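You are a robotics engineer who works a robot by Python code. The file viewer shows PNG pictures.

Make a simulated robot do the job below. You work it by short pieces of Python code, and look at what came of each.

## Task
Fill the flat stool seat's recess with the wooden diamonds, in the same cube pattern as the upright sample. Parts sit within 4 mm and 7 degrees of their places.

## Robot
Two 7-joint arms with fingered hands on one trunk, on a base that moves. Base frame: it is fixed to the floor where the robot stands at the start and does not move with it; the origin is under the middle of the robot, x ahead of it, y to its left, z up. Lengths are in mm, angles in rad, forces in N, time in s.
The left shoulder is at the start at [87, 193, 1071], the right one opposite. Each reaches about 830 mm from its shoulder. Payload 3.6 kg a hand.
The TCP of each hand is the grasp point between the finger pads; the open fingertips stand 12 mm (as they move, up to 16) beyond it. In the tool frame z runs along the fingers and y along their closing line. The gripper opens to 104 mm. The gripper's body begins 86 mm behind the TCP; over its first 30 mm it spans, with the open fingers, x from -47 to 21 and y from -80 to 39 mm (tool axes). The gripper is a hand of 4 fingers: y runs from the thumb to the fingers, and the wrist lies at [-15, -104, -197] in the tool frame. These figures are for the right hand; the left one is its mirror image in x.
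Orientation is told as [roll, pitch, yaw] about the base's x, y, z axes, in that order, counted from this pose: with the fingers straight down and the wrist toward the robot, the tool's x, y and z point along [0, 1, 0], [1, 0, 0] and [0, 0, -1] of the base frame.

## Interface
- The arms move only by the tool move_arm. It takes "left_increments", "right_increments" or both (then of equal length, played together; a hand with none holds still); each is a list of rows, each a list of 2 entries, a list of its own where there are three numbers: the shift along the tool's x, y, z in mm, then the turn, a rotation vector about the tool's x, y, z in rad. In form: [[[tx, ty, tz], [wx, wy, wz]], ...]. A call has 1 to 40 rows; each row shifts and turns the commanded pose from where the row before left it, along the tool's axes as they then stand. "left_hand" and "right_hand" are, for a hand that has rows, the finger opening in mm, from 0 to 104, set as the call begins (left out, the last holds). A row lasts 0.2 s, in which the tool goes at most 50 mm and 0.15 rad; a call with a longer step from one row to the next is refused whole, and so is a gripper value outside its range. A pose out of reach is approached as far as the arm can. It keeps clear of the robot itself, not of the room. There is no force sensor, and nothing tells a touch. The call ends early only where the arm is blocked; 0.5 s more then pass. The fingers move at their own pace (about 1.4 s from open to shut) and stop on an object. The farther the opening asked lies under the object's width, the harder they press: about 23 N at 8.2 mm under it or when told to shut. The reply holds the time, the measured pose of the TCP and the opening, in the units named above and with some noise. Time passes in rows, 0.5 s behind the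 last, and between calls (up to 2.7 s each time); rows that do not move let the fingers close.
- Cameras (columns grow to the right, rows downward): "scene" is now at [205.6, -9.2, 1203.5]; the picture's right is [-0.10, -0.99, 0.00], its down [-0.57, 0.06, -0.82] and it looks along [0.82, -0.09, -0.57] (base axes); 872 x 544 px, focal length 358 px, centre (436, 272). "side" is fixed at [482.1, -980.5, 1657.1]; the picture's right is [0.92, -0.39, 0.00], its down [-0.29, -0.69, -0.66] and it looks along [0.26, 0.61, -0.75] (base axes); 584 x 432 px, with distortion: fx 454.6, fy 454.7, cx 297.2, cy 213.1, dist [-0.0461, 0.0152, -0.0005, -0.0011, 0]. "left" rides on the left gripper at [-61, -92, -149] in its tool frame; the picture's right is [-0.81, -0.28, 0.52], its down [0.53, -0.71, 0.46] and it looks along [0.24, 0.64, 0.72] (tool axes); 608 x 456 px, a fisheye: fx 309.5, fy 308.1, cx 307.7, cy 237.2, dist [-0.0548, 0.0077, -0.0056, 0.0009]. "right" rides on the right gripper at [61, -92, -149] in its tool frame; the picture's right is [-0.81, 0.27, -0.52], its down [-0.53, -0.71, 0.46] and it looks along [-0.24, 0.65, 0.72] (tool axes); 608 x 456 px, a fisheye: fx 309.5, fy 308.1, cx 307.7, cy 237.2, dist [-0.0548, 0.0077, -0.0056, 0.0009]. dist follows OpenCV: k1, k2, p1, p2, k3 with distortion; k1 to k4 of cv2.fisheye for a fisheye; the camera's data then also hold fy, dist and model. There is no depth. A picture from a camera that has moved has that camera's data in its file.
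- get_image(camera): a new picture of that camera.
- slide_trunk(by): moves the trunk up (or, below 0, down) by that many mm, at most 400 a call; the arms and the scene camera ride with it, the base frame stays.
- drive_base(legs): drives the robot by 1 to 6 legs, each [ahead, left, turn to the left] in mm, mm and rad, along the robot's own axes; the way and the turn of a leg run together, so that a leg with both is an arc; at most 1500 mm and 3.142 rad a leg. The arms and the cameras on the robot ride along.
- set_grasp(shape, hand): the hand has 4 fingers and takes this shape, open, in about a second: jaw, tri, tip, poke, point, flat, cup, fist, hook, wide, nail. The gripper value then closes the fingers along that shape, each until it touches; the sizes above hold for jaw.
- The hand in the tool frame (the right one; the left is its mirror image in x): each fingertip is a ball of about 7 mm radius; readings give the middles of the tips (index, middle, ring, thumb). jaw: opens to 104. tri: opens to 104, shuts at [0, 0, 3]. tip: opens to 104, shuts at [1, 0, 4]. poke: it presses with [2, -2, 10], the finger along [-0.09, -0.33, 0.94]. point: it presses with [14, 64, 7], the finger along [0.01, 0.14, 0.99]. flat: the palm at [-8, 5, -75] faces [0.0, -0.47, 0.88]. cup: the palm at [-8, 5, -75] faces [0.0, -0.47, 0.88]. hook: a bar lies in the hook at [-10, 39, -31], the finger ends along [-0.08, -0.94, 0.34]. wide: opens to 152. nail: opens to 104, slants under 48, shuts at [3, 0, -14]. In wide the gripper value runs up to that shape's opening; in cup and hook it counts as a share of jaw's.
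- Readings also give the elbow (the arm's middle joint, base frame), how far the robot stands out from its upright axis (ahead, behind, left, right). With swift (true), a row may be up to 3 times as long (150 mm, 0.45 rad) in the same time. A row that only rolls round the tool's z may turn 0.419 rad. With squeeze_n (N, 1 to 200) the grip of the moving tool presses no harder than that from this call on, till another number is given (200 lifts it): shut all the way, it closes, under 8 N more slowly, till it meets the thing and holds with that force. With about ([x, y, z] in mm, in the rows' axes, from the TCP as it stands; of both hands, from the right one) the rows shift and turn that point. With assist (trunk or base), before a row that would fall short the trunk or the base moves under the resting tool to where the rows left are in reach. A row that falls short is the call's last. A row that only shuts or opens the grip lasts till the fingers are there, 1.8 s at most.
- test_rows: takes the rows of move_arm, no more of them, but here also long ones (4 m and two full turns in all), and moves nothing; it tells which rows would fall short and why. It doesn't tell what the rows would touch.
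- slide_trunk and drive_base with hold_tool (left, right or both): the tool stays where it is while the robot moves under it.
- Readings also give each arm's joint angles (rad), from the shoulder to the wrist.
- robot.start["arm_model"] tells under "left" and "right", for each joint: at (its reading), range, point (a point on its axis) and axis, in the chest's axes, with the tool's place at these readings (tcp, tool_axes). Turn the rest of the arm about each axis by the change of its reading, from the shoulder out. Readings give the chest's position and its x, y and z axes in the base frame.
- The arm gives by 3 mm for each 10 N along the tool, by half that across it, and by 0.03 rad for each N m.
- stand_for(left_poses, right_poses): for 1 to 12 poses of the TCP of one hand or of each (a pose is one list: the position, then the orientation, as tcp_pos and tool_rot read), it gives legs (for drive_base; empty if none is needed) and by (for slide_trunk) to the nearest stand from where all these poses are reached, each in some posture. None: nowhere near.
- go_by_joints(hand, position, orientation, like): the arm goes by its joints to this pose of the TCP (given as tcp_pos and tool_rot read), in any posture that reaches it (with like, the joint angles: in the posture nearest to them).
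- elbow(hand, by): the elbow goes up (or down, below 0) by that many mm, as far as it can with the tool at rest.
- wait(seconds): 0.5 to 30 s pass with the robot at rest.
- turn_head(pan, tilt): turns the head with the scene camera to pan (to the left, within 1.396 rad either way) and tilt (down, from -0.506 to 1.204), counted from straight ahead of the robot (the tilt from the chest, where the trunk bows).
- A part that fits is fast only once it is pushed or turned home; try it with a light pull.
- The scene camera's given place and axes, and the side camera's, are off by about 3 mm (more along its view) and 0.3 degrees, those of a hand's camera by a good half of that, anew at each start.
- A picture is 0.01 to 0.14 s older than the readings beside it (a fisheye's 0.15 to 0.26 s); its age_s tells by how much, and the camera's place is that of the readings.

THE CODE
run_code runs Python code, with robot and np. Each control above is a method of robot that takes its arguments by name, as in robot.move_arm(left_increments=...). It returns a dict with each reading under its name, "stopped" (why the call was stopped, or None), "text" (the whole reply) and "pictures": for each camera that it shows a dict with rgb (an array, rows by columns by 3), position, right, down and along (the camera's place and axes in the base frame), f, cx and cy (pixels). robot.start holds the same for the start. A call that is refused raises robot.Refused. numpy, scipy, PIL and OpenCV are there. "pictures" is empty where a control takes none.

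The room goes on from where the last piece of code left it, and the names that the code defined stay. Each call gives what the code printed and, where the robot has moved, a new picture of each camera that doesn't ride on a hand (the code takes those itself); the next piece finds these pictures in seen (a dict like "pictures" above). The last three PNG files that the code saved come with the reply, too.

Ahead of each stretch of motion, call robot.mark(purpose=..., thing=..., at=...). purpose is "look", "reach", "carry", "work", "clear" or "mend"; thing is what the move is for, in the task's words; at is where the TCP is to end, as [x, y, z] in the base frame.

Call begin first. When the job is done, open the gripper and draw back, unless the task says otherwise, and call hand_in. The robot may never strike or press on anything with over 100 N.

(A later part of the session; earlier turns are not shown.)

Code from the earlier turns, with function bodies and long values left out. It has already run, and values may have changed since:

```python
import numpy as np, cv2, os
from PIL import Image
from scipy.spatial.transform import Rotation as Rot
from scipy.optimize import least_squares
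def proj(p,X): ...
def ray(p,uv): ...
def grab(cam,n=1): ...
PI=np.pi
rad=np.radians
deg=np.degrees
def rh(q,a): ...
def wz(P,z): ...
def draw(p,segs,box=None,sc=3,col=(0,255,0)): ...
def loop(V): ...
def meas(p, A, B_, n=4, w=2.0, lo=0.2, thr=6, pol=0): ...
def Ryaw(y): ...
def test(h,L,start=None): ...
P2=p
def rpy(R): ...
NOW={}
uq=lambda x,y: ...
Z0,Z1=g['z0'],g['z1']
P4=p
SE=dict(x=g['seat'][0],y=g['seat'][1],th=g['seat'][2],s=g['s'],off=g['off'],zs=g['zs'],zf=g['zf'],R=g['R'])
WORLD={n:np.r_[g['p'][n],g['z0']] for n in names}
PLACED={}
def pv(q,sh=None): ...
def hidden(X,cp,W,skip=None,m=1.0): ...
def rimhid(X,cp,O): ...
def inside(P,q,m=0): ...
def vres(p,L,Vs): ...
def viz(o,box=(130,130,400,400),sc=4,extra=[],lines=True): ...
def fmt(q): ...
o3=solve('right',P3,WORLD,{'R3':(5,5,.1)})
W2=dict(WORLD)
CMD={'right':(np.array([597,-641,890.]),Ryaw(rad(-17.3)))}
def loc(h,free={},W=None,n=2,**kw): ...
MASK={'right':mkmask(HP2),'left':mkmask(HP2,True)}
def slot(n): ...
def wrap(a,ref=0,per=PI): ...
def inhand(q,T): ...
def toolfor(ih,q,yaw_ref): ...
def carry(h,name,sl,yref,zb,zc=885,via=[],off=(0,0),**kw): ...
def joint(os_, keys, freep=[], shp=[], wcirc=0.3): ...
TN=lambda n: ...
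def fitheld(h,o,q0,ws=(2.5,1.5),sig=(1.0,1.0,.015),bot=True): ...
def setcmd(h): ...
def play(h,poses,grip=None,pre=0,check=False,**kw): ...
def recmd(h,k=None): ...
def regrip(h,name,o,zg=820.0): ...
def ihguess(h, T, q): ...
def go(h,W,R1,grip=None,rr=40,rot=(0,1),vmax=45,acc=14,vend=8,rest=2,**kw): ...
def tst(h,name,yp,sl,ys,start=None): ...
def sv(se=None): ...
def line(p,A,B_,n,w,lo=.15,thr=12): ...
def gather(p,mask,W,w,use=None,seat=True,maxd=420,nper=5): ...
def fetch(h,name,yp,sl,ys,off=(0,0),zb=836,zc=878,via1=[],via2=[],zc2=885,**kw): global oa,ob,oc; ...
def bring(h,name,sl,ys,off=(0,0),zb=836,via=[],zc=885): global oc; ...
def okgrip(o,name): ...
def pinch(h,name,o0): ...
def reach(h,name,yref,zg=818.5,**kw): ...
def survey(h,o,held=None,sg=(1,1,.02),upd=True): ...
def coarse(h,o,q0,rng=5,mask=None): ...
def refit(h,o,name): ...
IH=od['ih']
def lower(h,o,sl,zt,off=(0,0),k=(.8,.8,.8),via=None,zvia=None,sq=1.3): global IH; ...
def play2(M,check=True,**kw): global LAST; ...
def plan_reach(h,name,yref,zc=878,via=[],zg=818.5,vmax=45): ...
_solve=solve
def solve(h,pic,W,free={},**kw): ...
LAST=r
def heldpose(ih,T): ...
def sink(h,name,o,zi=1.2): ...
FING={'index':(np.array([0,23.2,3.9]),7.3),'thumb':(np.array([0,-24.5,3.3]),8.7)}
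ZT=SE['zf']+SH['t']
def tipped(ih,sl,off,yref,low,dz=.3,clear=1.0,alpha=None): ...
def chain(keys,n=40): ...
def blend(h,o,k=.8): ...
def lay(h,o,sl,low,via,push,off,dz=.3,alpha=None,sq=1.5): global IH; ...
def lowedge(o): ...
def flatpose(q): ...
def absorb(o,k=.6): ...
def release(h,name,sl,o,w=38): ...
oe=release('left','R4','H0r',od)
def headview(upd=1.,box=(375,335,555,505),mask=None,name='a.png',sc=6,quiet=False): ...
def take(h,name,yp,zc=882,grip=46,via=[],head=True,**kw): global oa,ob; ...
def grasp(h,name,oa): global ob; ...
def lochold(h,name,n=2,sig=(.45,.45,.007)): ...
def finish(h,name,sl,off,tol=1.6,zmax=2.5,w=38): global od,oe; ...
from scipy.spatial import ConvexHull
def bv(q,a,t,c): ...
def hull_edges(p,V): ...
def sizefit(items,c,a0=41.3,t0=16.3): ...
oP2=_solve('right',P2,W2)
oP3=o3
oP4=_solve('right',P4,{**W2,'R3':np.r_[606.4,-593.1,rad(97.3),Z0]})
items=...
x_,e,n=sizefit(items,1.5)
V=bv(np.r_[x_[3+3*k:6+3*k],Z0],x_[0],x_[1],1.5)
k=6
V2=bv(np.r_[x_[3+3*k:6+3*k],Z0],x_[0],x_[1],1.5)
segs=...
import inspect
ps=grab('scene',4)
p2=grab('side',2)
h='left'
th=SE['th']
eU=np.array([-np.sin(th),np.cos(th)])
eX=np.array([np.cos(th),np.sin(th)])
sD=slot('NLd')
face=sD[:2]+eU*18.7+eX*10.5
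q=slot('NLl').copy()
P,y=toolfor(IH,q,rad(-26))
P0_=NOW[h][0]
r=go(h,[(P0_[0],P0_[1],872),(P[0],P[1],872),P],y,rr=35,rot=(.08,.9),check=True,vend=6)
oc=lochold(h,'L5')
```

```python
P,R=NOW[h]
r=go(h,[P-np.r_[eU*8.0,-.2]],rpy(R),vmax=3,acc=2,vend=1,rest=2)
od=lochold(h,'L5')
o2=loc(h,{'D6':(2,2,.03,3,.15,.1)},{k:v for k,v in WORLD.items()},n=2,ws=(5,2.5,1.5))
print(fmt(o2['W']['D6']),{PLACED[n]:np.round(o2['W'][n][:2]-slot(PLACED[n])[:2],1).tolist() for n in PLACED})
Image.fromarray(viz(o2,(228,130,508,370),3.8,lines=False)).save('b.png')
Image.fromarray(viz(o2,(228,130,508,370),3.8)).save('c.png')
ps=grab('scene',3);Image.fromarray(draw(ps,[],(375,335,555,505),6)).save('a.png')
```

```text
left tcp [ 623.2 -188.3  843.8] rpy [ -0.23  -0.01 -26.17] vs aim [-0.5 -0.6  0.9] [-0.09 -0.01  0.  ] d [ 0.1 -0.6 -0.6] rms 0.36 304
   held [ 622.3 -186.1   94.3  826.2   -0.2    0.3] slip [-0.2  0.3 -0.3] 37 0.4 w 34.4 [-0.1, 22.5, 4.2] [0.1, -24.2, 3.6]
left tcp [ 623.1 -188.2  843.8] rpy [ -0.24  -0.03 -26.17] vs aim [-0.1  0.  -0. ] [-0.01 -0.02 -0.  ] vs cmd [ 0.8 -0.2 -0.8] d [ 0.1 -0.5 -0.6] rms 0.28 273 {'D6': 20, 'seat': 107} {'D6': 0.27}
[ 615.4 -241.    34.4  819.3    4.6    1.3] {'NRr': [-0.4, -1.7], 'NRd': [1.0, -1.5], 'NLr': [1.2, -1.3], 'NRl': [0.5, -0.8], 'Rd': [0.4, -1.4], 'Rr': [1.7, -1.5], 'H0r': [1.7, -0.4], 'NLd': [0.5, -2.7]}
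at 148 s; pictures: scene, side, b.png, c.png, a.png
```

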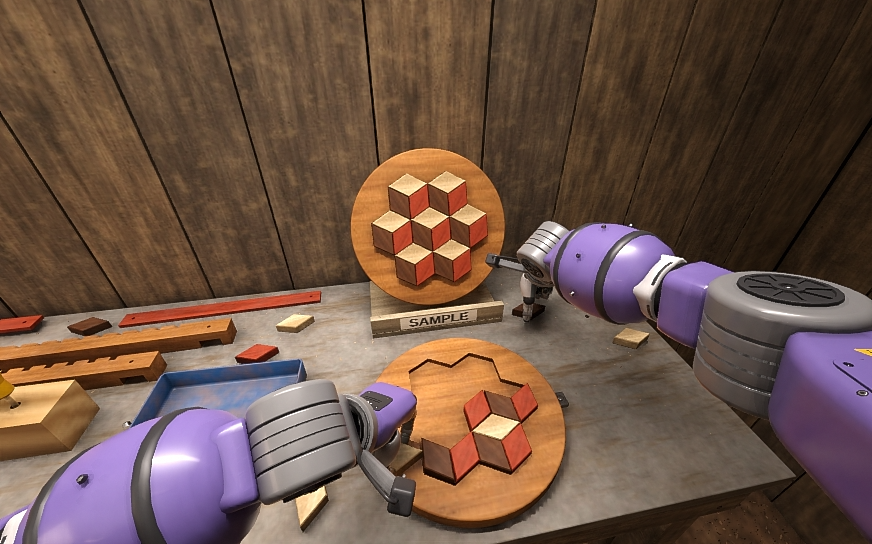

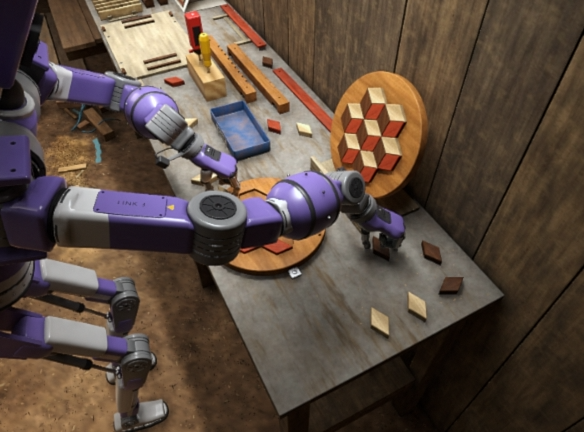

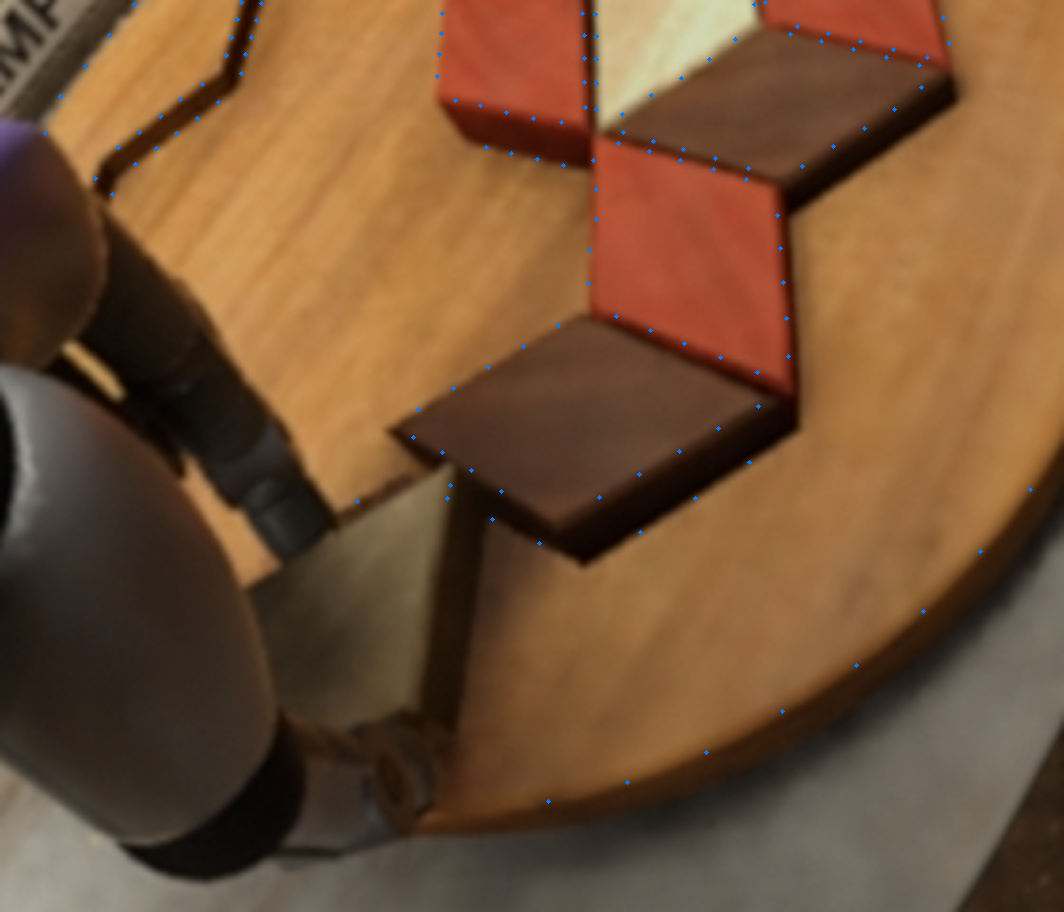

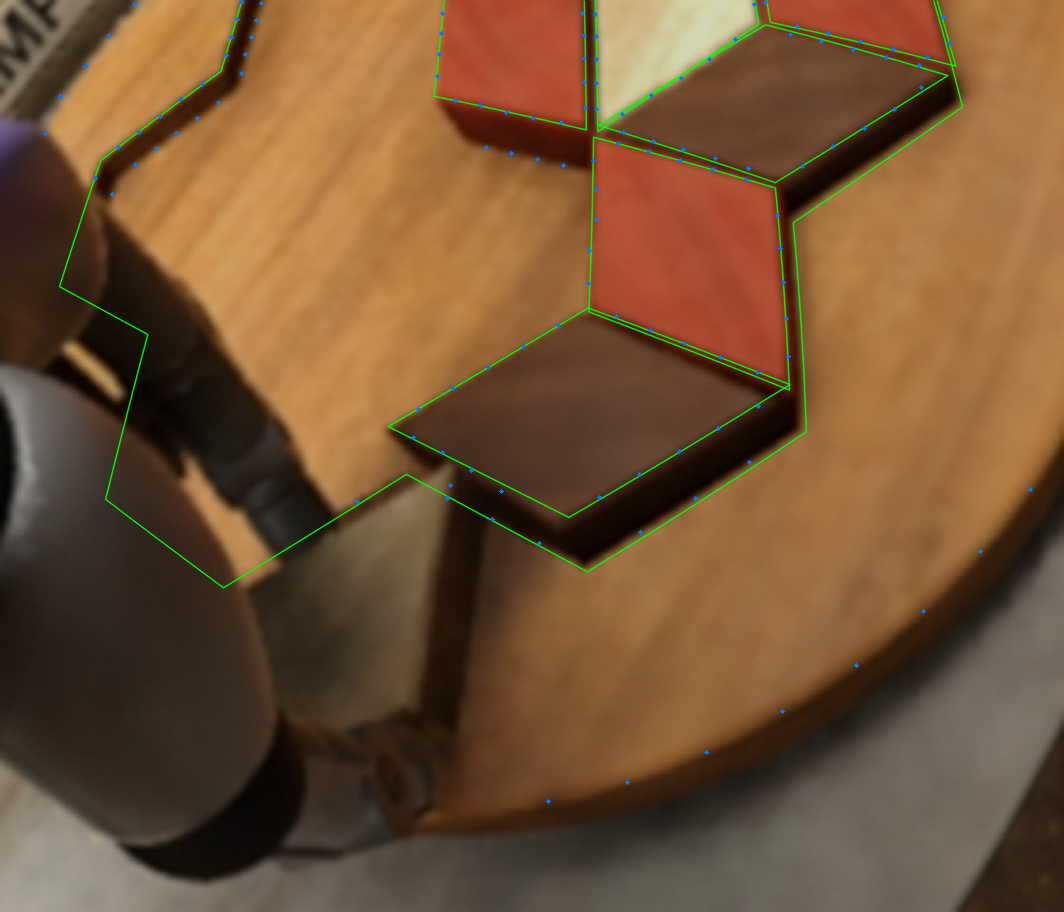

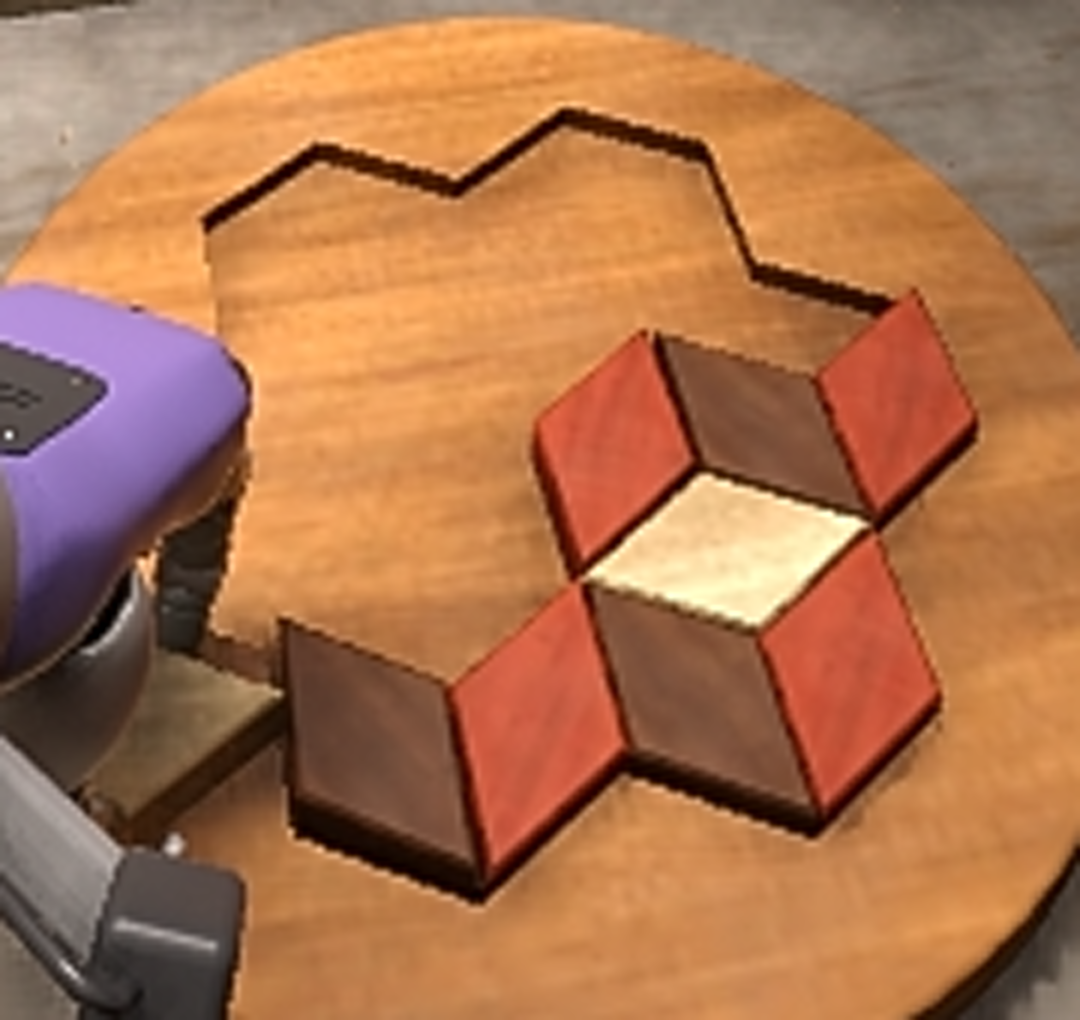

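```python
P,R=NOW[h]
r=go(h,[P+np.r_[eU*3.5,0],P+np.r_[eU*6,6]],rpy(R),rr=2,vmax=5,acc=3,vend=3,rest=2)
WORLD['D6']=np.r_[slot('NLd')[:2]+[.5,-1.5],slot('NLd')[2],815.9]
W=dict(WORLD);W['D6']=np.r_[W['D6'],0,0]
o2=loc(h,{'D6':(2,2,.03,2,.1,.1)},W,n=2,ws=(5,2.5,1.5))
print(fmt(o2['W']['D6']),{PLACED[n]:np.round(o2['W'][n][:2]-slot(PLACED[n])[:2],1).tolist() for n in PLACED})
Image.fromarray(viz(o2,(228,110,508,350),3.8,lines=False)).save('b.png')
_=headview()
```

```text
left tcp [ 621.6 -181.9  849.7] rpy [ -0.23   0.01 -26.15] vs aim [-1.   0.4 -0. ] [0.01 0.04 0.02] vs cmd [-0.3  0.1 -0.9] d [ 0.8  2.1 -0.2] rms 0.28 283 {'D6': 20, 'seat': 107} {'D6': 0.36}
[ 618.7 -239.7   33.3  816.2    5.1   -0.2] {'NRr': [-0.7, -1.8], 'NRd': [1.1, -1.8], 'NLr': [1.3, -1.9], 'NRl': [0.4, -1.0], 'Rd': [0.5, -1.2], 'Rr': [1.5, -1.6], 'H0r': [1.6, -0.6], 'NLd': [3.8, -1.4]}
   head: NRr [ 0.1 -1.6] -0.9 (20,0.22); NRd [ 1.3 -1.4] -2.8 (15,0.33); NLr [ 1.3 -1.7] 0.4 (21,0.38); NRl [ 0.3 -1.1] 1.0 (20,0.10); Rd [ 0.5 -1. ] -0.2 (20,0.47); Rr [ 0.9 -1.6] 0.2 (20,0.35); H0r [ 1.5 -0.4] 1.4 (24,0.14); NLd [ 3.3 -0.1] 0.5 (16,0.45)
at 150 s; pictures: scene, side, b.png, a.png
```

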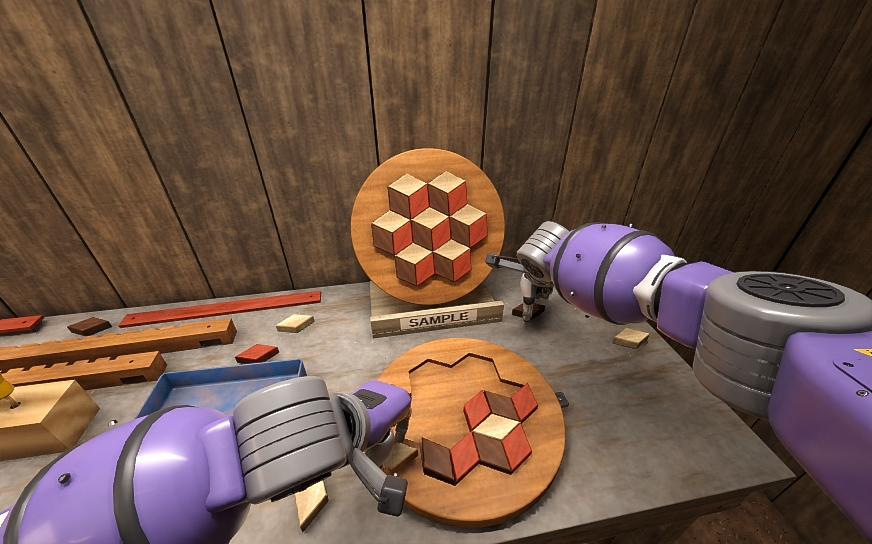

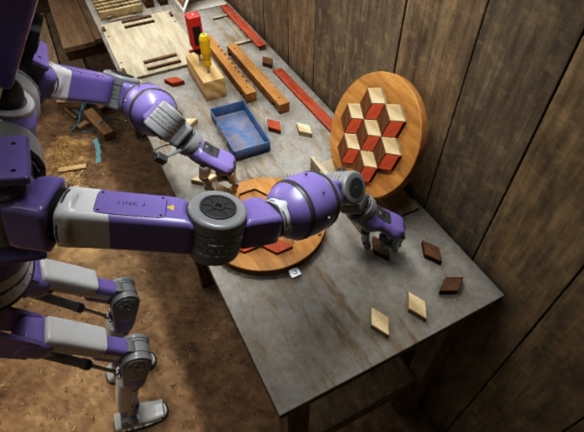

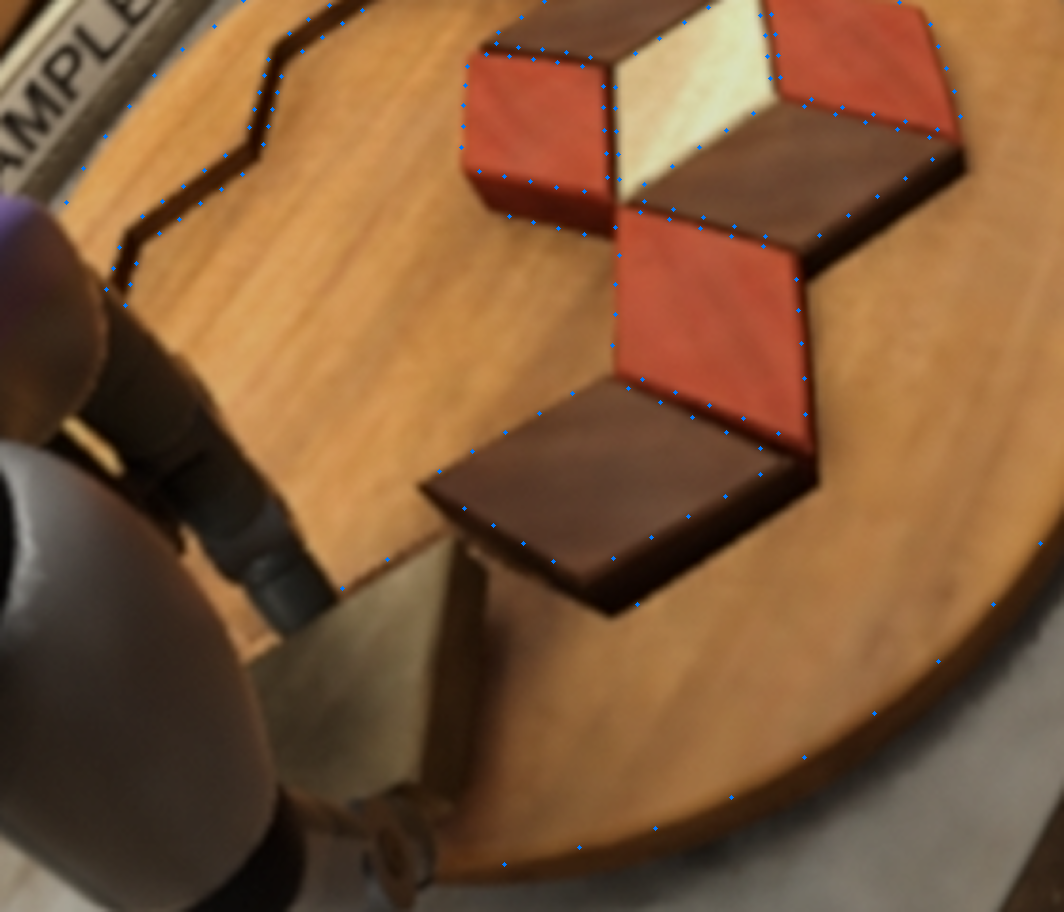

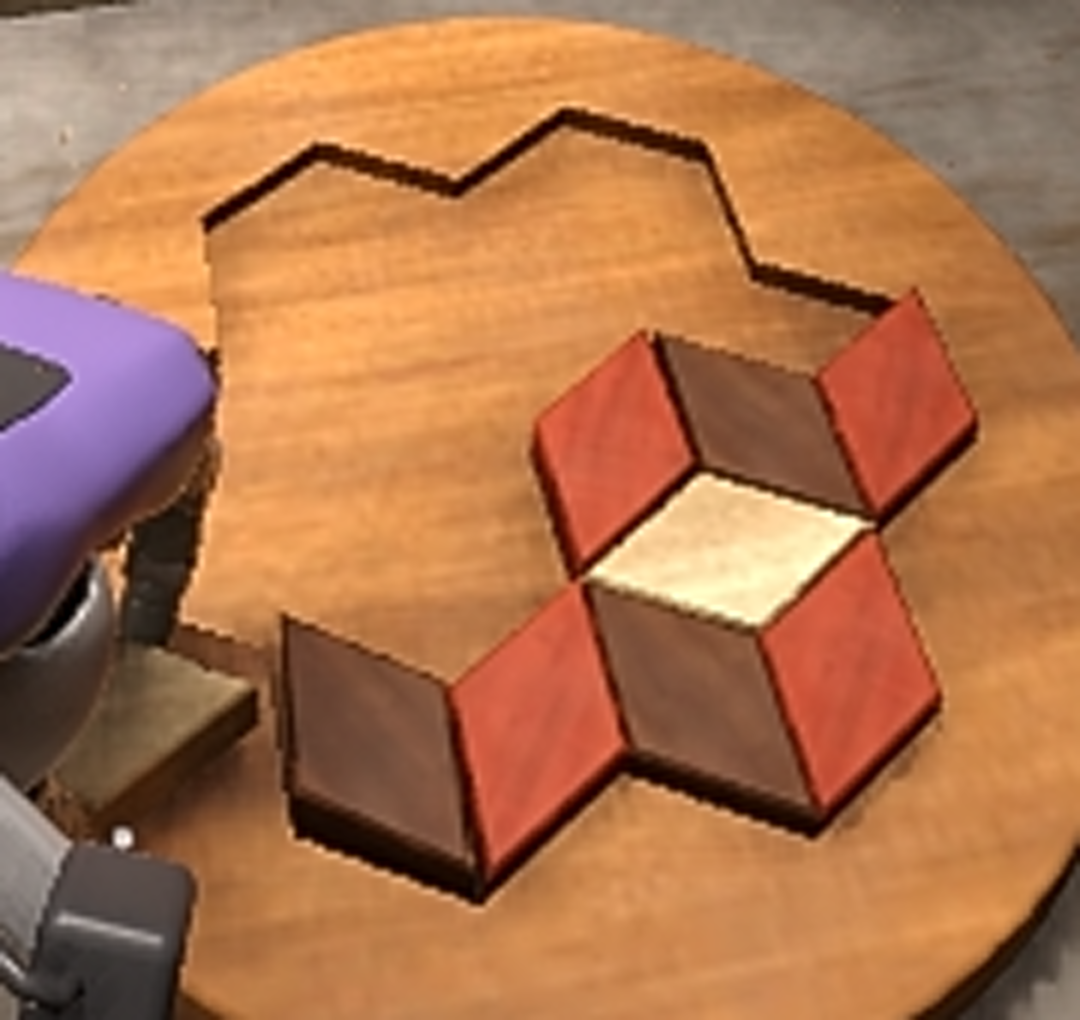

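```python
ps=grab('scene',8);Image.fromarray(draw(ps,[],(410,428,485,492),14)).save('a.png')
pl=grab('left',6);Image.fromarray(draw(pl,[],(325,195,455,285),8)).save('b.png')
p2=grab('side',6);Image.fromarray(draw(p2,[],(215,165,285,235),12)).save('c.png')
```

```text
at 150 s; pictures: a.png, b.png, c.png
```

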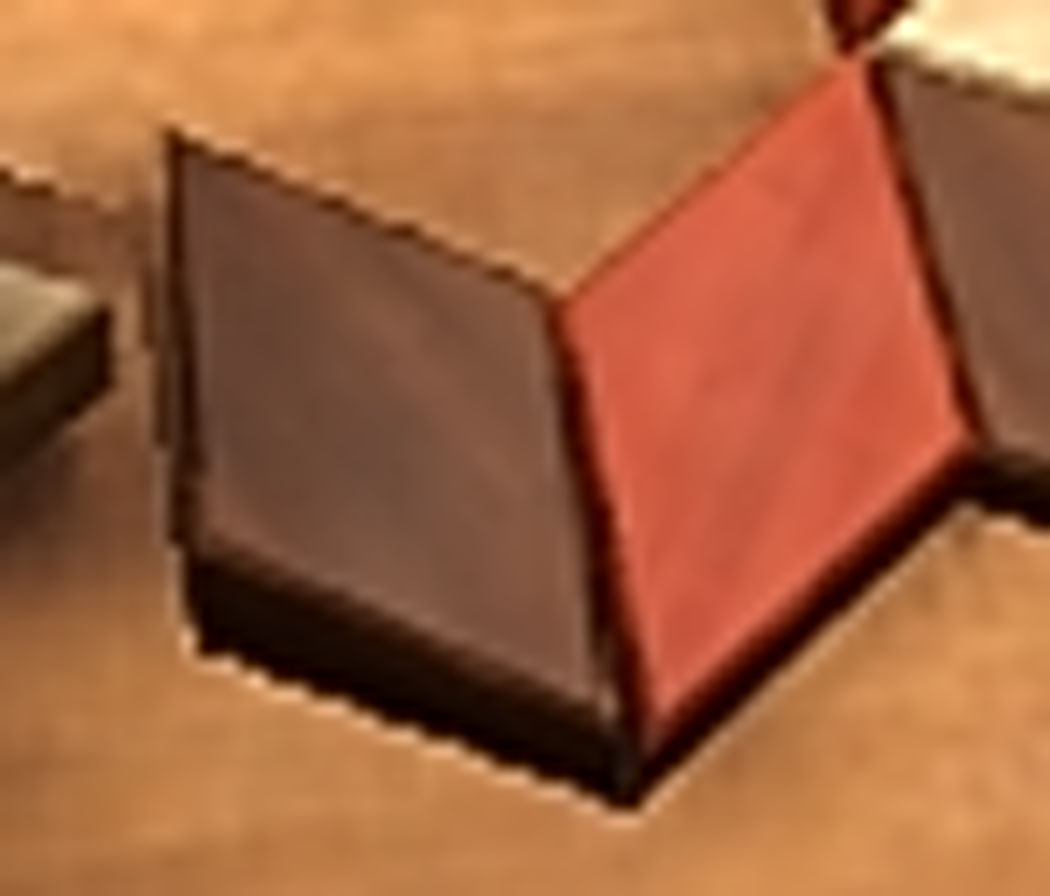

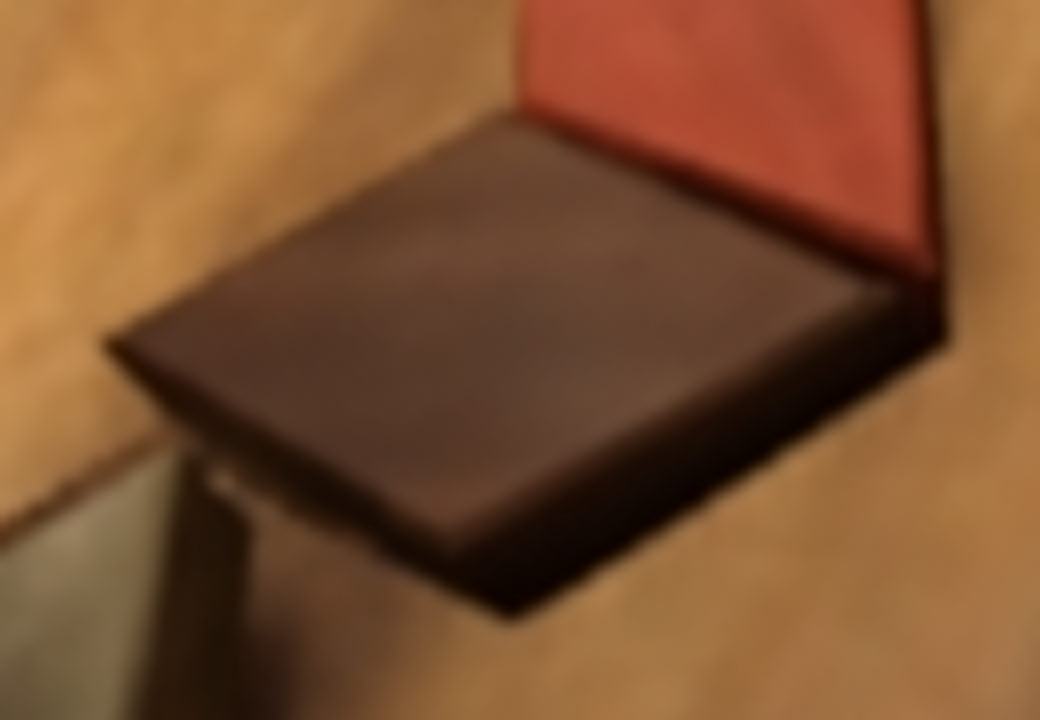

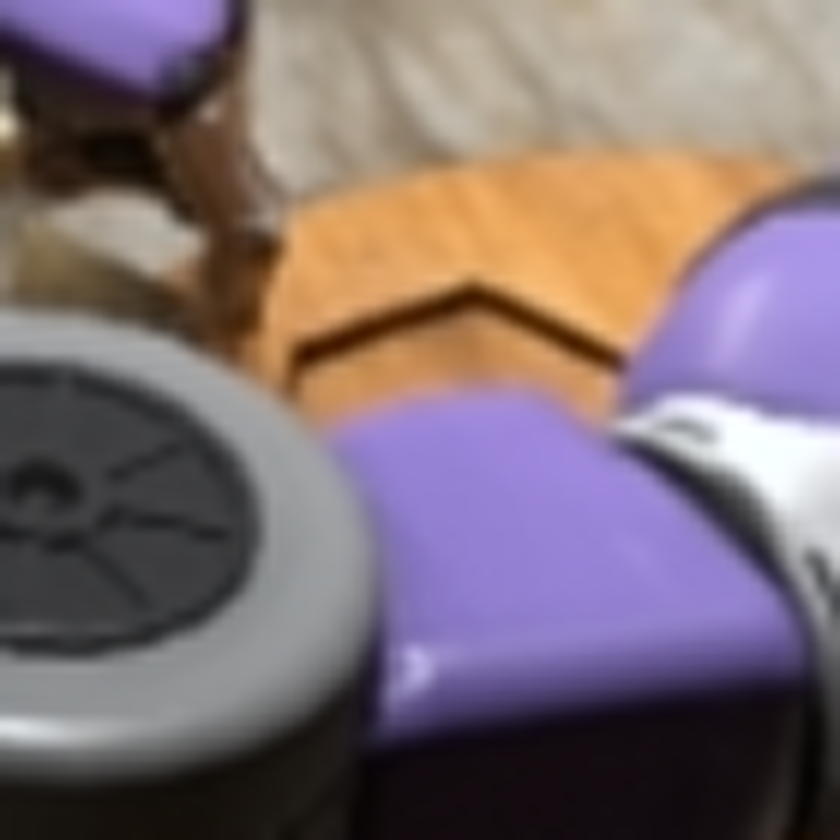

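```python
def fit6(views,W,name,ws=(2.5,1.5,1.25),sig=(2,2,.04,3,.12,.12)):
    W={k:np.array(v,float) for k,v in W.items()};q0=np.r_[W[name],0,0][:6];sig=np.array(sig);z=np.zeros(6)
    for w in ws:
        W[name]=q0+z*sig;Ls=[[l for l in gather(c,m,W,w,[name],False,800,7) if l[0]==name] for c,m in views]
        def f(z):
            V={name:pv(q0+z*sig)};r=np.concatenate([vres(c,L,V) for (c,m),L in zip(views,Ls)]);return np.r_[np.sign(r)*np.sqrt(np.log1p(r*r)),z]
        s=least_squares(f,z);z=s.x
    q=q0+z*sig;return q,[len(L) for L in Ls],round(float(np.std(s.fun[:-6])*.6),2),np.round(pv(q)[4:,2]-SE['zf'],1)
oh=_solve('scene',ps,WORLD,{n:(2,2,.04) for n in PLACED},maxd=700,ws=(2,1.5,1.25),mask=None,use=[n for n in PLACED if n!='D6'])
o2=loc('left',{},WORLD,n=4,use=[n for n in WORLD if n!='D6'])
for n in ['D6','R2','D5','L3']:
    q,k,e,zz=fit6([(oh['c'],None),(o2['c'],MASK['left'])],WORLD,n);print(n,fmt(q),np.round(q[:2]-slot(PLACED[n])[:2],1),k,e,zz)
for a,b in [((421.8,436.8),(337.4,237.4)),((423.4,465.7),(381.0,262.6)),((449.1,448.9),(388.9,208.5)),((451.6,477.9),(435.8,230.8))]:
    d1=ray(oh['c'],np.array(a));d2=ray(o2['c'],np.array(b));d1=np.ravel(d1);d2=np.ravel(d2)
    t=np.linalg.lstsq(np.c_[d1,-d2],o2['c']['position']-oh['c']['position'],rcond=None)[0];X1=oh['c']['position']+t[0]*d1;X2=o2['c']['position']+t[1]*d2;print(np.round(X1,1),np.round(X2,1))
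```

```text
left tcp [ 621.6 -182.   849.8] rpy [ -0.22   0.04 -26.13] vs aim [-0.  -0.1  0.1] [0.01 0.03 0.02] vs cmd [-0.3  0.  -0.8] d [ 0.8  2.  -0.1] rms 0.29 262 {'seat': 106} {}
D6 [ 618.5 -239.    32.8  817.4    4.2    0.6] [ 3.6 -0.7] [30, 24] 0.25 [2.6 2.9 0.5 0.2]
R2 [ 618.4 -276.3  153.8  817.     2.9    1.1] [ 0.8 -1.7] [28, 28] 0.2 [ 2.5  0.3 -0.3  1.9]
D5 [ 619.6 -312.3   31.5  816.9    4.2    4.4] [-0.7 -1.4] [26, 21] 0.23 [ 0.1  3.2  2.1 -1. ]
L3 [ 653.  -327.5   94.7  816.7   -0.7   -0. ] [-0.1 -0.9] [28, 28] 0.13 [0.3 0.8 1.2 0.7]
[ 649.8 -222.6  829.9] [ 650.1 -222.3  830.1]
[ 607.3 -221.7  836.2] [ 606.1 -222.2  835.6]
[ 627.6 -257.6  832.2] [ 627.5 -257.7  832.2]
[ 586.5 -255.   840.8] [ 585.1 -254.9  840.1]
at 150 s; pictures: none, as the robot has not moved
```

```python
def bvsegs(q,a=41.35,t=16.6,c=1.4):
    V=bv(q,a,t,c);return loop(V[:4])+loop(V[4:8])
def silfit(views,q0,edges,sig,ws=(2.5,1.5,1.25),a=41.35,t=16.6,c=1.4):
    # edges: per view list of (i,j) vertex pairs of the bevelled model
    q0=np.r_[q0,0,0][:6];sig=np.array(sig);z=np.zeros(6)
    for w in ws:
        V=bv(q0+z*sig,a,t,c);Ls=[[('p',i,j,m[0],m[1],m[2],1.) for i,j in E for m in meas(cm,V[i],V[j],7,w,.12,6)] for cm,E in zip(views,edges)]
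        def f(z):
            V={'p':bv(q0+z*sig,a,t,c)};r=np.concatenate([vres(cm,L,V) for cm,L in zip(views,Ls)]);return np.r_[np.sign(r)*np.sqrt(np.log1p(r*r)),z]
        s=least_squares(f,z);z=s.x
    return q0+z*sig,np.std(s.fun[:-6])*.6,len(s.fun)-6
q=np.r_[slot('NLd')[:2]+[2.5,-1.2],slot('NLd')[2],815.9]
print(np.round(rh(q,41.35),1))
segs=bvsegs(q)+bvsegs(WORLD['R2'])+bvsegs(WORLD['D5'])+loop(sv()[:18])
Image.fromarray(draw(oh['c'],segs,(410,428,485,492),14)).save('a.png')
Image.fromarray(draw(o2['c'],segs,(325,165,455,285),8)).save('b.png')
```

```text
[[ 646.9 -219.3]
 [ 605.7 -222.4]
 [ 587.8 -259.6]
 [ 629.  -256.5]]
at 150 s; pictures: a.png, b.png
```

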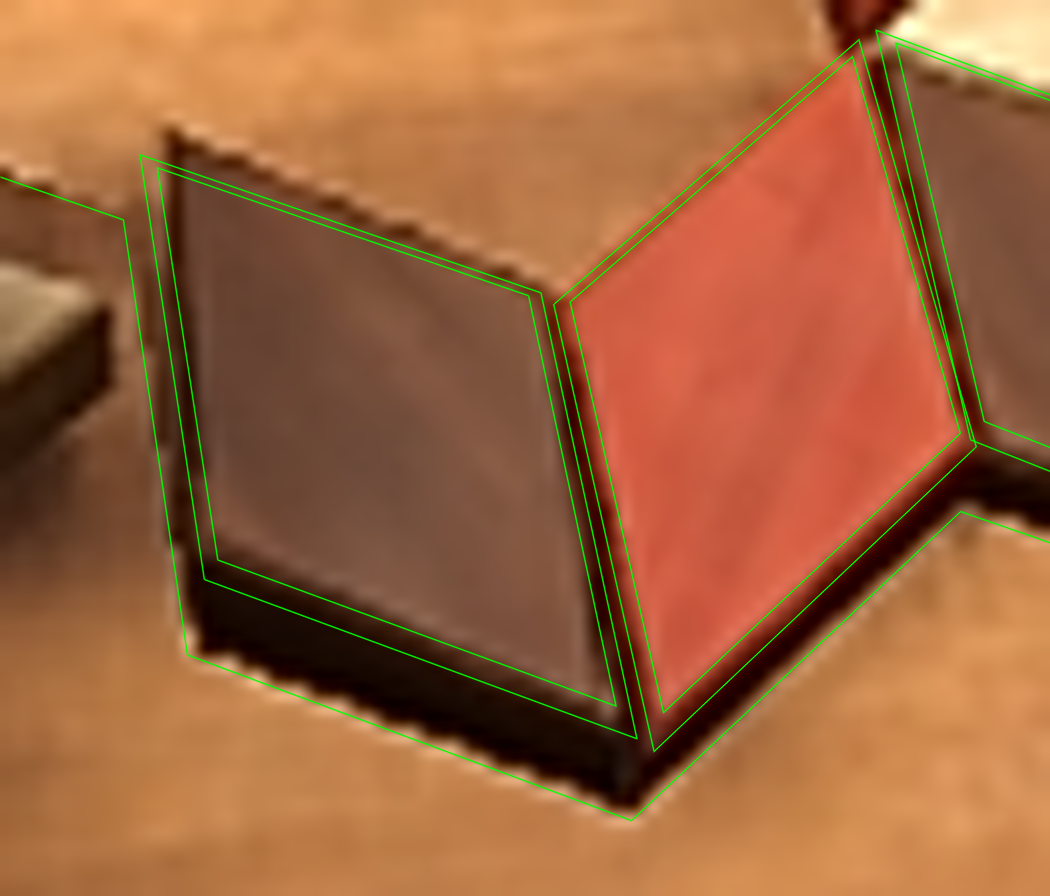

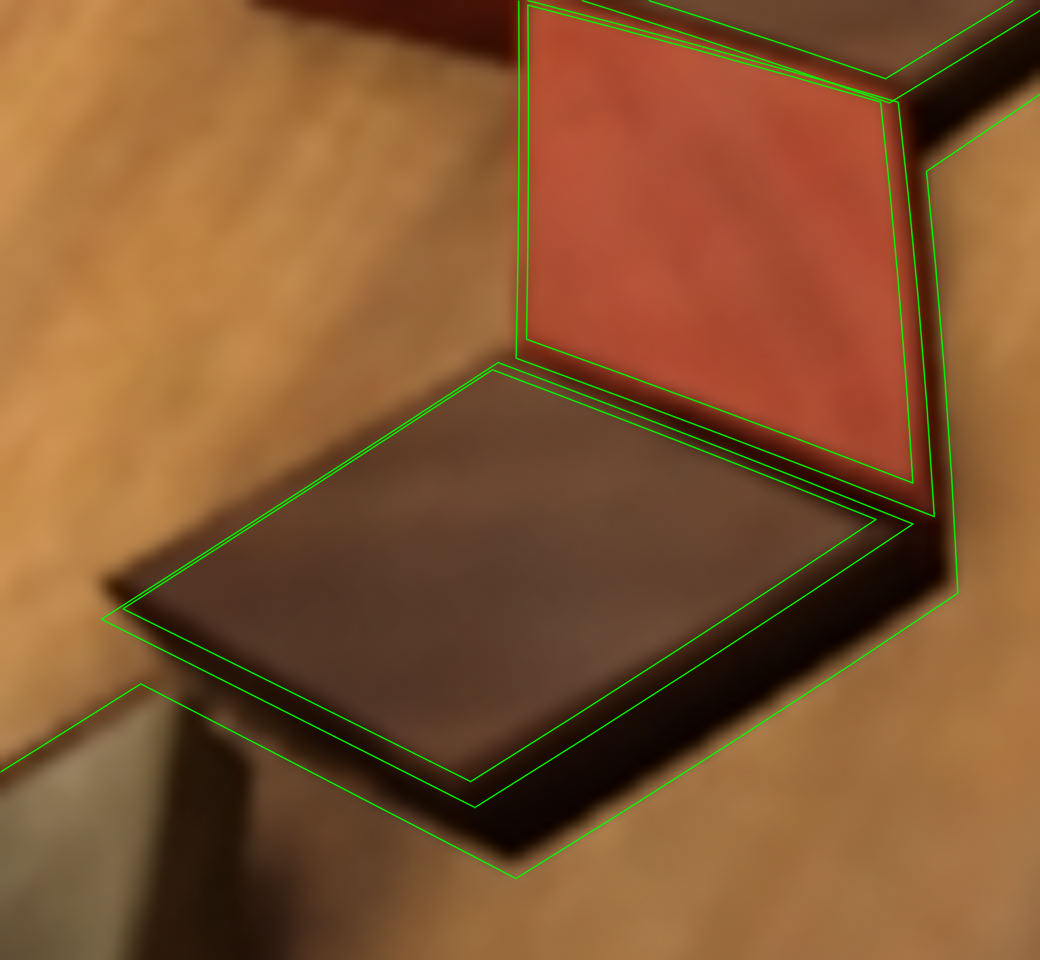

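```python
WORLD['D6']=np.r_[slot('NLd')[:2]+[3.8,-1.2],slot('NLd')[2]-rad(4),815.9]
def tipped(ih,sl,off,yref,low,dz=.3,clear=1.0,alpha=None):
    q=slot(sl).copy();q[:2]+=off;q[3]+=dz;P,y=toolfor(ih,q,yref);R=Ryaw(y)
    an=min([wrap(q[2]+s*PI/3,y) for s in(1,-1)],key=lambda a:abs(a-y));n=np.array([np.cos(an),np.sin(an),0])*(1 if low=='index' else -1)
    Q=np.r_[q[:2],q[3]]+n*17.9;k=np.cross([0,0,1],n);c,rr=FING['thumb' if low=='index' else 'index']
    for a in rad(np.arange(0,25,.25)) if alpha is None else [alpha]:
        Ra=Rot.from_rotvec(k*a).as_matrix();Pt=Q+Ra@(P-Q);Rt=Ra@R
        if (Pt+Rt@c)[2]-rr>=ZT+clear:break
    cl,rl=FING[low]
    return Pt,Rt,a,(Pt+Rt@cl)[2]-rl
bring('left','L5','NLl',-26,off=(8,2),zb=836.5,zc=865)
print({PLACED[n]:(np.round(oc['W'][n][:2]-slot(PLACED[n])[:2],1).tolist(),round(deg(wrap(oc['W'][n][2]-slot(PLACED[n])[2])),1)) for n in PLACED})
```

```text
elbow [494.0, 71.7, 977.9] [1.351, 0.356, -1.175, 1.974, 0.475, -1.482, 0.857]
left tcp [ 656.3 -254.4  855.8] rpy [  0.25   0.2  -26.66] vs aim [-0.1 -0.4  1.7] [ 0.25  0.2  -0.15] d [-0.3  1.  -0.1] rms 0.33 281
   held [ 655.6 -252.4   94.   838.2    0.3    0.3] slip [ 0.   0.  -0.1] 34 0.3 w 34.3 [-0.1, 22.5, 4.2] [0.1, -24.2, 3.6]
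   hover err [8.  1.6] -0.3
{'NRr': ([0.4, -1.5], np.float64(-0.8)), 'NRd': ([1.2, -1.4], np.float64(-2.4)), 'NLr': ([0.7, -1.4], np.float64(0.1)), 'NRl': ([0.5, -1.2], np.float64(0.9)), 'Rd': ([0.3, -1.2], np.float64(-0.5)), 'Rr': ([1.2, -1.4], np.float64(0.8)), 'H0r': ([1.5, -0.5], np.float64(1.3)), 'NLd': ([3.7, -0.2], np.float64(-3.9))}
at 152 s; pictures: scene, side, b.png
```

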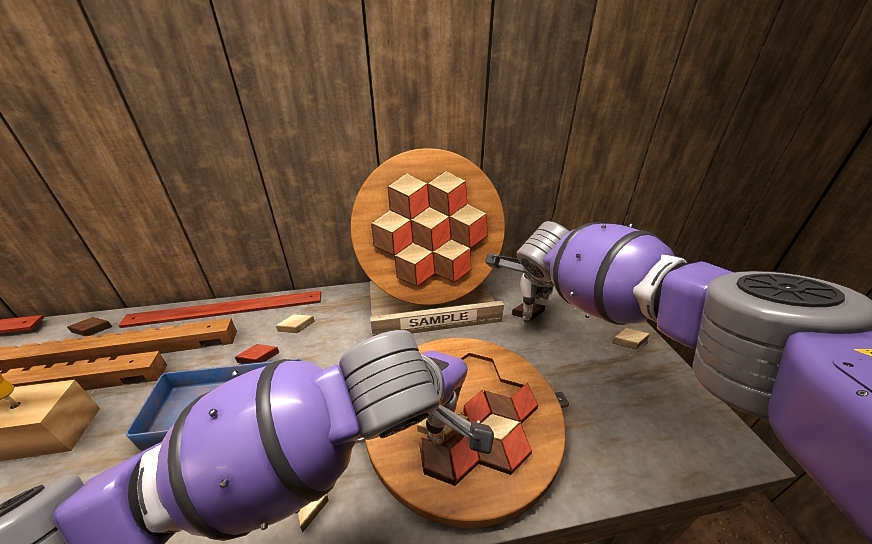

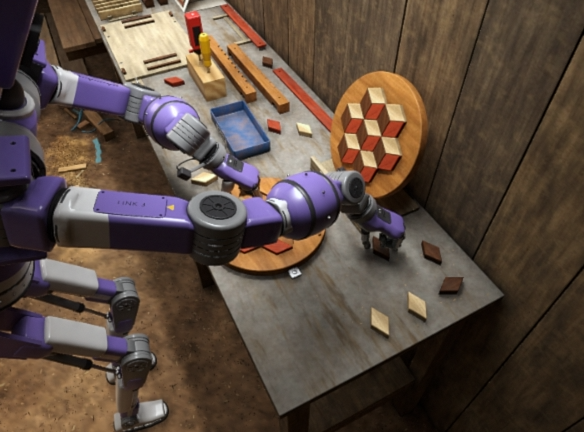

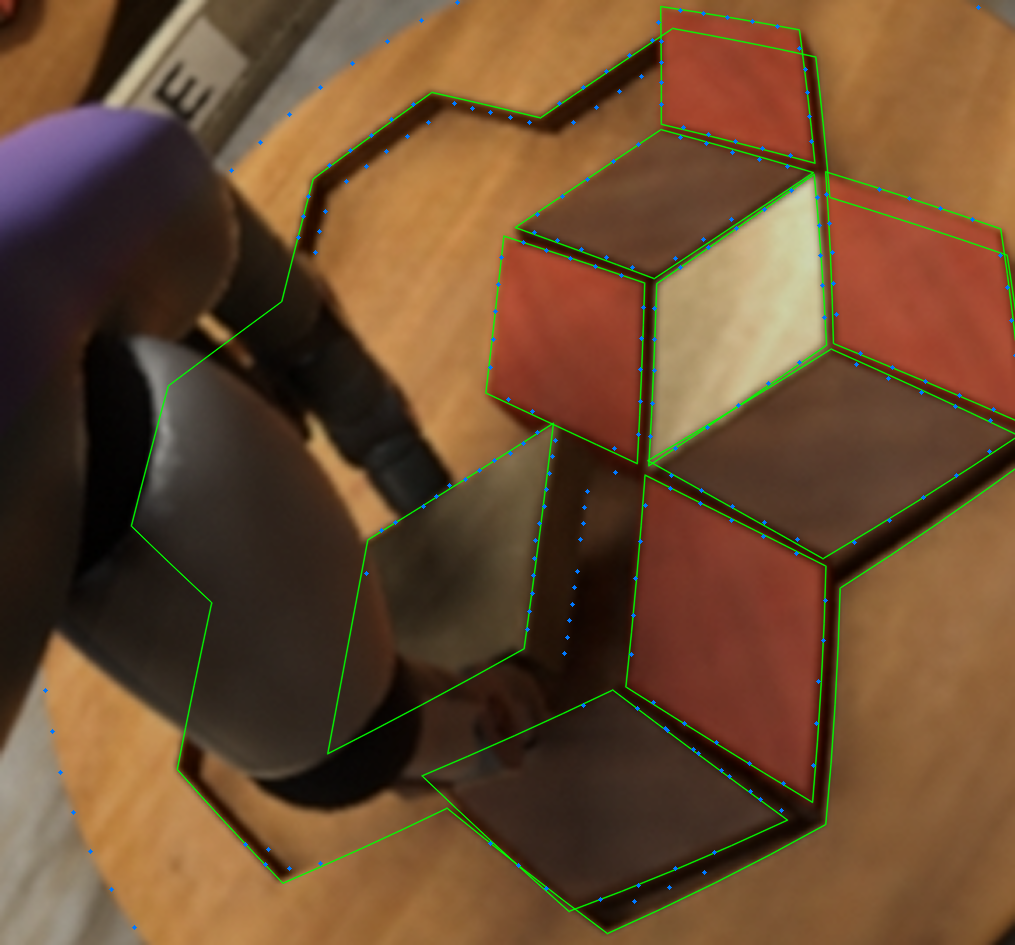

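```python
WORLD['D6'][:3]=oc['W']['D6'][:3]
lay('left',oc,'NLl','index',via=(7.5,1.5),push=(-2.2,-.5),off=(-.7,-.7))
print(finish('left','L5','NLl',(-.7,-.7)))
```

```text
tilt 17.5 low finger at 819.9
left tcp [ 653.6 -258.9  837. ] rpy [ -0.41  17.14 -26.67] vs aim [ 0.5  0.4 -1. ] [-0.2  -0.36 -0.28] d [ 0.3  0.2 -0.6] rms 0.4 268
   held [ 652.7 -257.2   94.2  819.9    7.3   15.7] slip [-0.  -0.4  0.1] 23 0.21 w 32.7 [-0.1, 22.5, 4.2] [-0.2, -25.2, 3.1]
   would land [-0.1 -0.8] -0.1 corners [-0.6 -0.4  9.8 10. ]
left tcp [ 653.3 -258.8  837.3] rpy [ -0.41  17.09 -26.68] vs aim [-0.3  0.   0.3] [-0.01 -0.05 -0.01] vs cmd [0.3 0.4 0.2] d [ 0.2  0.1 -0.2] rms 0.38 240 {'seat': 84} {}
   released L5 NLl [ 650.  -254.1   94.9  815.9] 24 0.39 err [ 2.3 -0. ] 0.6 moved (tool x,y) [1.8 1.8] 36.7 [-0.4, 26.6, 4.0] [-0.2, -27.7, 3.4]
    {'NRr': [-0.4, -1.4], 'NRd': [0.7, -1.3], 'NLr': [0.7, -1.1], 'NRl': [0.5, -1.1], 'Rd': [0.5, -1.3], 'Rr': [1.6, -1.3], 'H0r': [1.9, -1.0], 'NLd': [1.3, -0.5], 'NLl': [2.3, -0.0]}
True
at 156 s; pictures: scene, side, c.png
```

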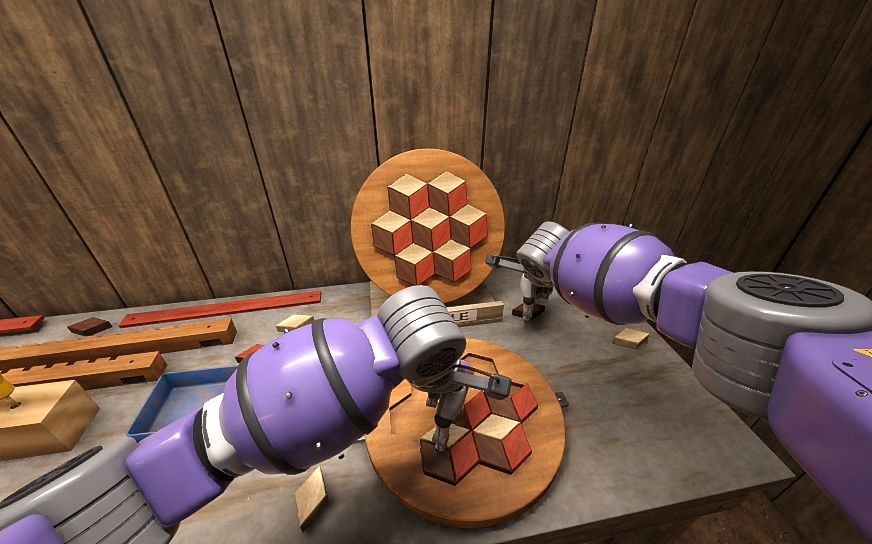

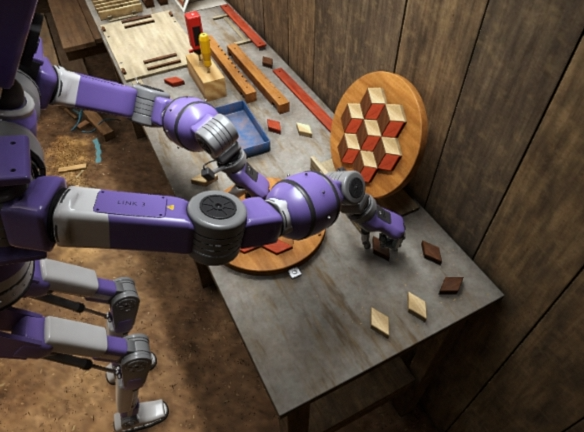

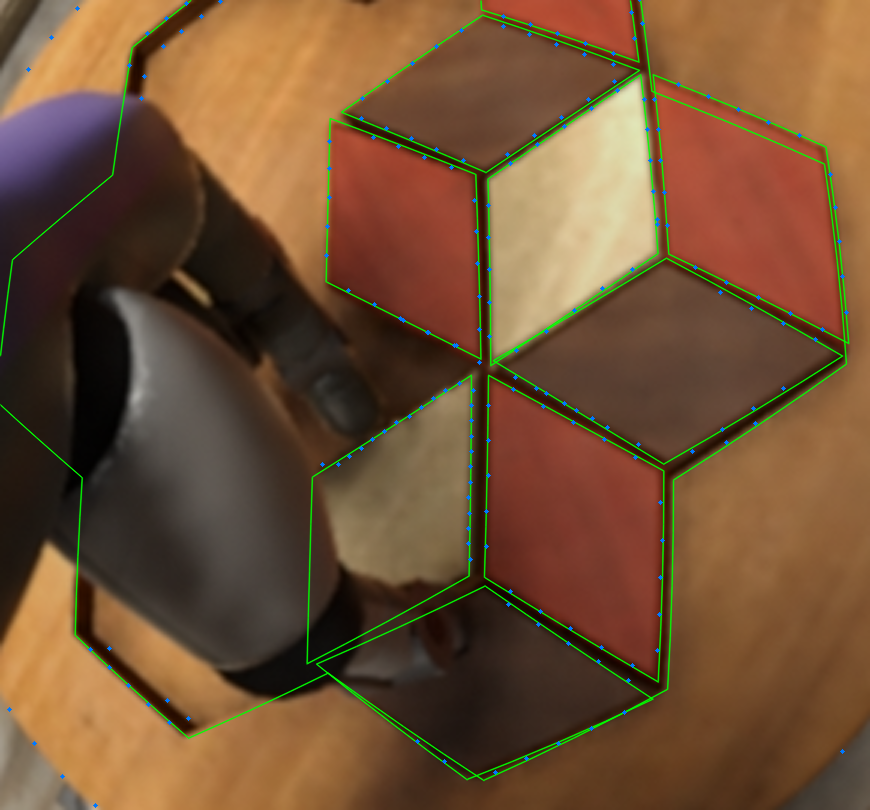

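```python
NOW['left']=oe['tool']
st=(np.array([650,-250,885.]),Ryaw(rad(-26)))
def tst2(h,name,yp,sl,ys,via=[]):
    q=WORLD[name];s=slot(sl);P=NOW[h][0]
    L=[(P[0],P[1],885,deg(rpy(NOW[h][1])[2]))]+list(via)+[(q[0],q[1],885,yp),(q[0],q[1],819,yp),(q[0],q[1],885,yp),((q[0]+s[0])/2,(q[1]+s[1])/2,885,(yp+ys)/2),(s[0],s[1],885,ys),(s[0],s[1],835,ys)]
    print(h,name,yp,sl,ys,test(h,L,NOW[h])[:300])
for a in [('R5',40,'Lr',34),('R6',30,'Lr',34),('R5',-80,'Lr',-86),('R6',-90,'Lr',-86),('R5',40,'FLr',34),('R5',-80,'FLr',-86),('R6',30,'FLr',34),('R6',-90,'FLr',-86),('L4',-69,'Ll',34),('L4',51,'Ll',-26),('L6',-51,'Ll',34),('L6',69,'Ll',-26),('L4',-69,'H0l',34),('L6',-51,'H0l',34),('L4',-69,'Rl',34)]: tst2('left',*a)
for a in [('D3',-27,'H0d',94),('D3',-27,'H0d',-86)]: tst2('right',*a)
```

```text
left R5 40 Lr 34 every row is in reach
left R6 30 Lr 34 every row is in reach
left R5 -80 Lr -86 every row is in reach
left R6 -90 Lr -86 left hand would fall short: row 2, 3, 4, 5 (row 2: the arm is stretched; short by 65.0 mm and 0.122 rad; another posture of the arm reaches the last pose; with assist the robot looks for a place from which the rows are in reach)
left R5 40 FLr 34 every row is in reach
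left R5 -80 FLr -86 every row is in reach
left R6 30 FLr 34 every row is in reach
left R6 -90 FLr -86 left hand would fall short: row 2, 3, 4, 5 (row 2: the arm is stretched; short by 65.0 mm and 0.122 rad; another posture of the arm reaches the last pose; with assist the robot looks for a place from which the rows are in reach)
left L4 -69 Ll 34 every row is in reach
left L4 51 Ll -26 every row is in reach
left L6 -51 Ll 34 every row is in reach
left L6 69 Ll -26 every row is in reach
left L4 -69 H0l 34 every row is in reach
left L6 -51 H0l 34 every row is in reach
left L4 -69 Rl 34 left hand would fall short: row 6, 7 (row 6: the arm would meet the other arm; short by 32.0 mm and 0.192 rad; the last pose is in reach with the trunk moved by -100.0 mm; with assist the robot looks for a place from which the rows are in reach)
right D3 -27 H0d 94 every row is in reach
right D3 -27 H0d -86 right hand would fall short: row 6, 7 (row 6: the arm would meet the other arm; short by 86.0 mm and 0.297 rad; the last pose is in reach with the trunk moved by 50.0 mm; with assist the robot looks for a place from which the rows are in reach)
at 156 s; pictures: scene, side
```

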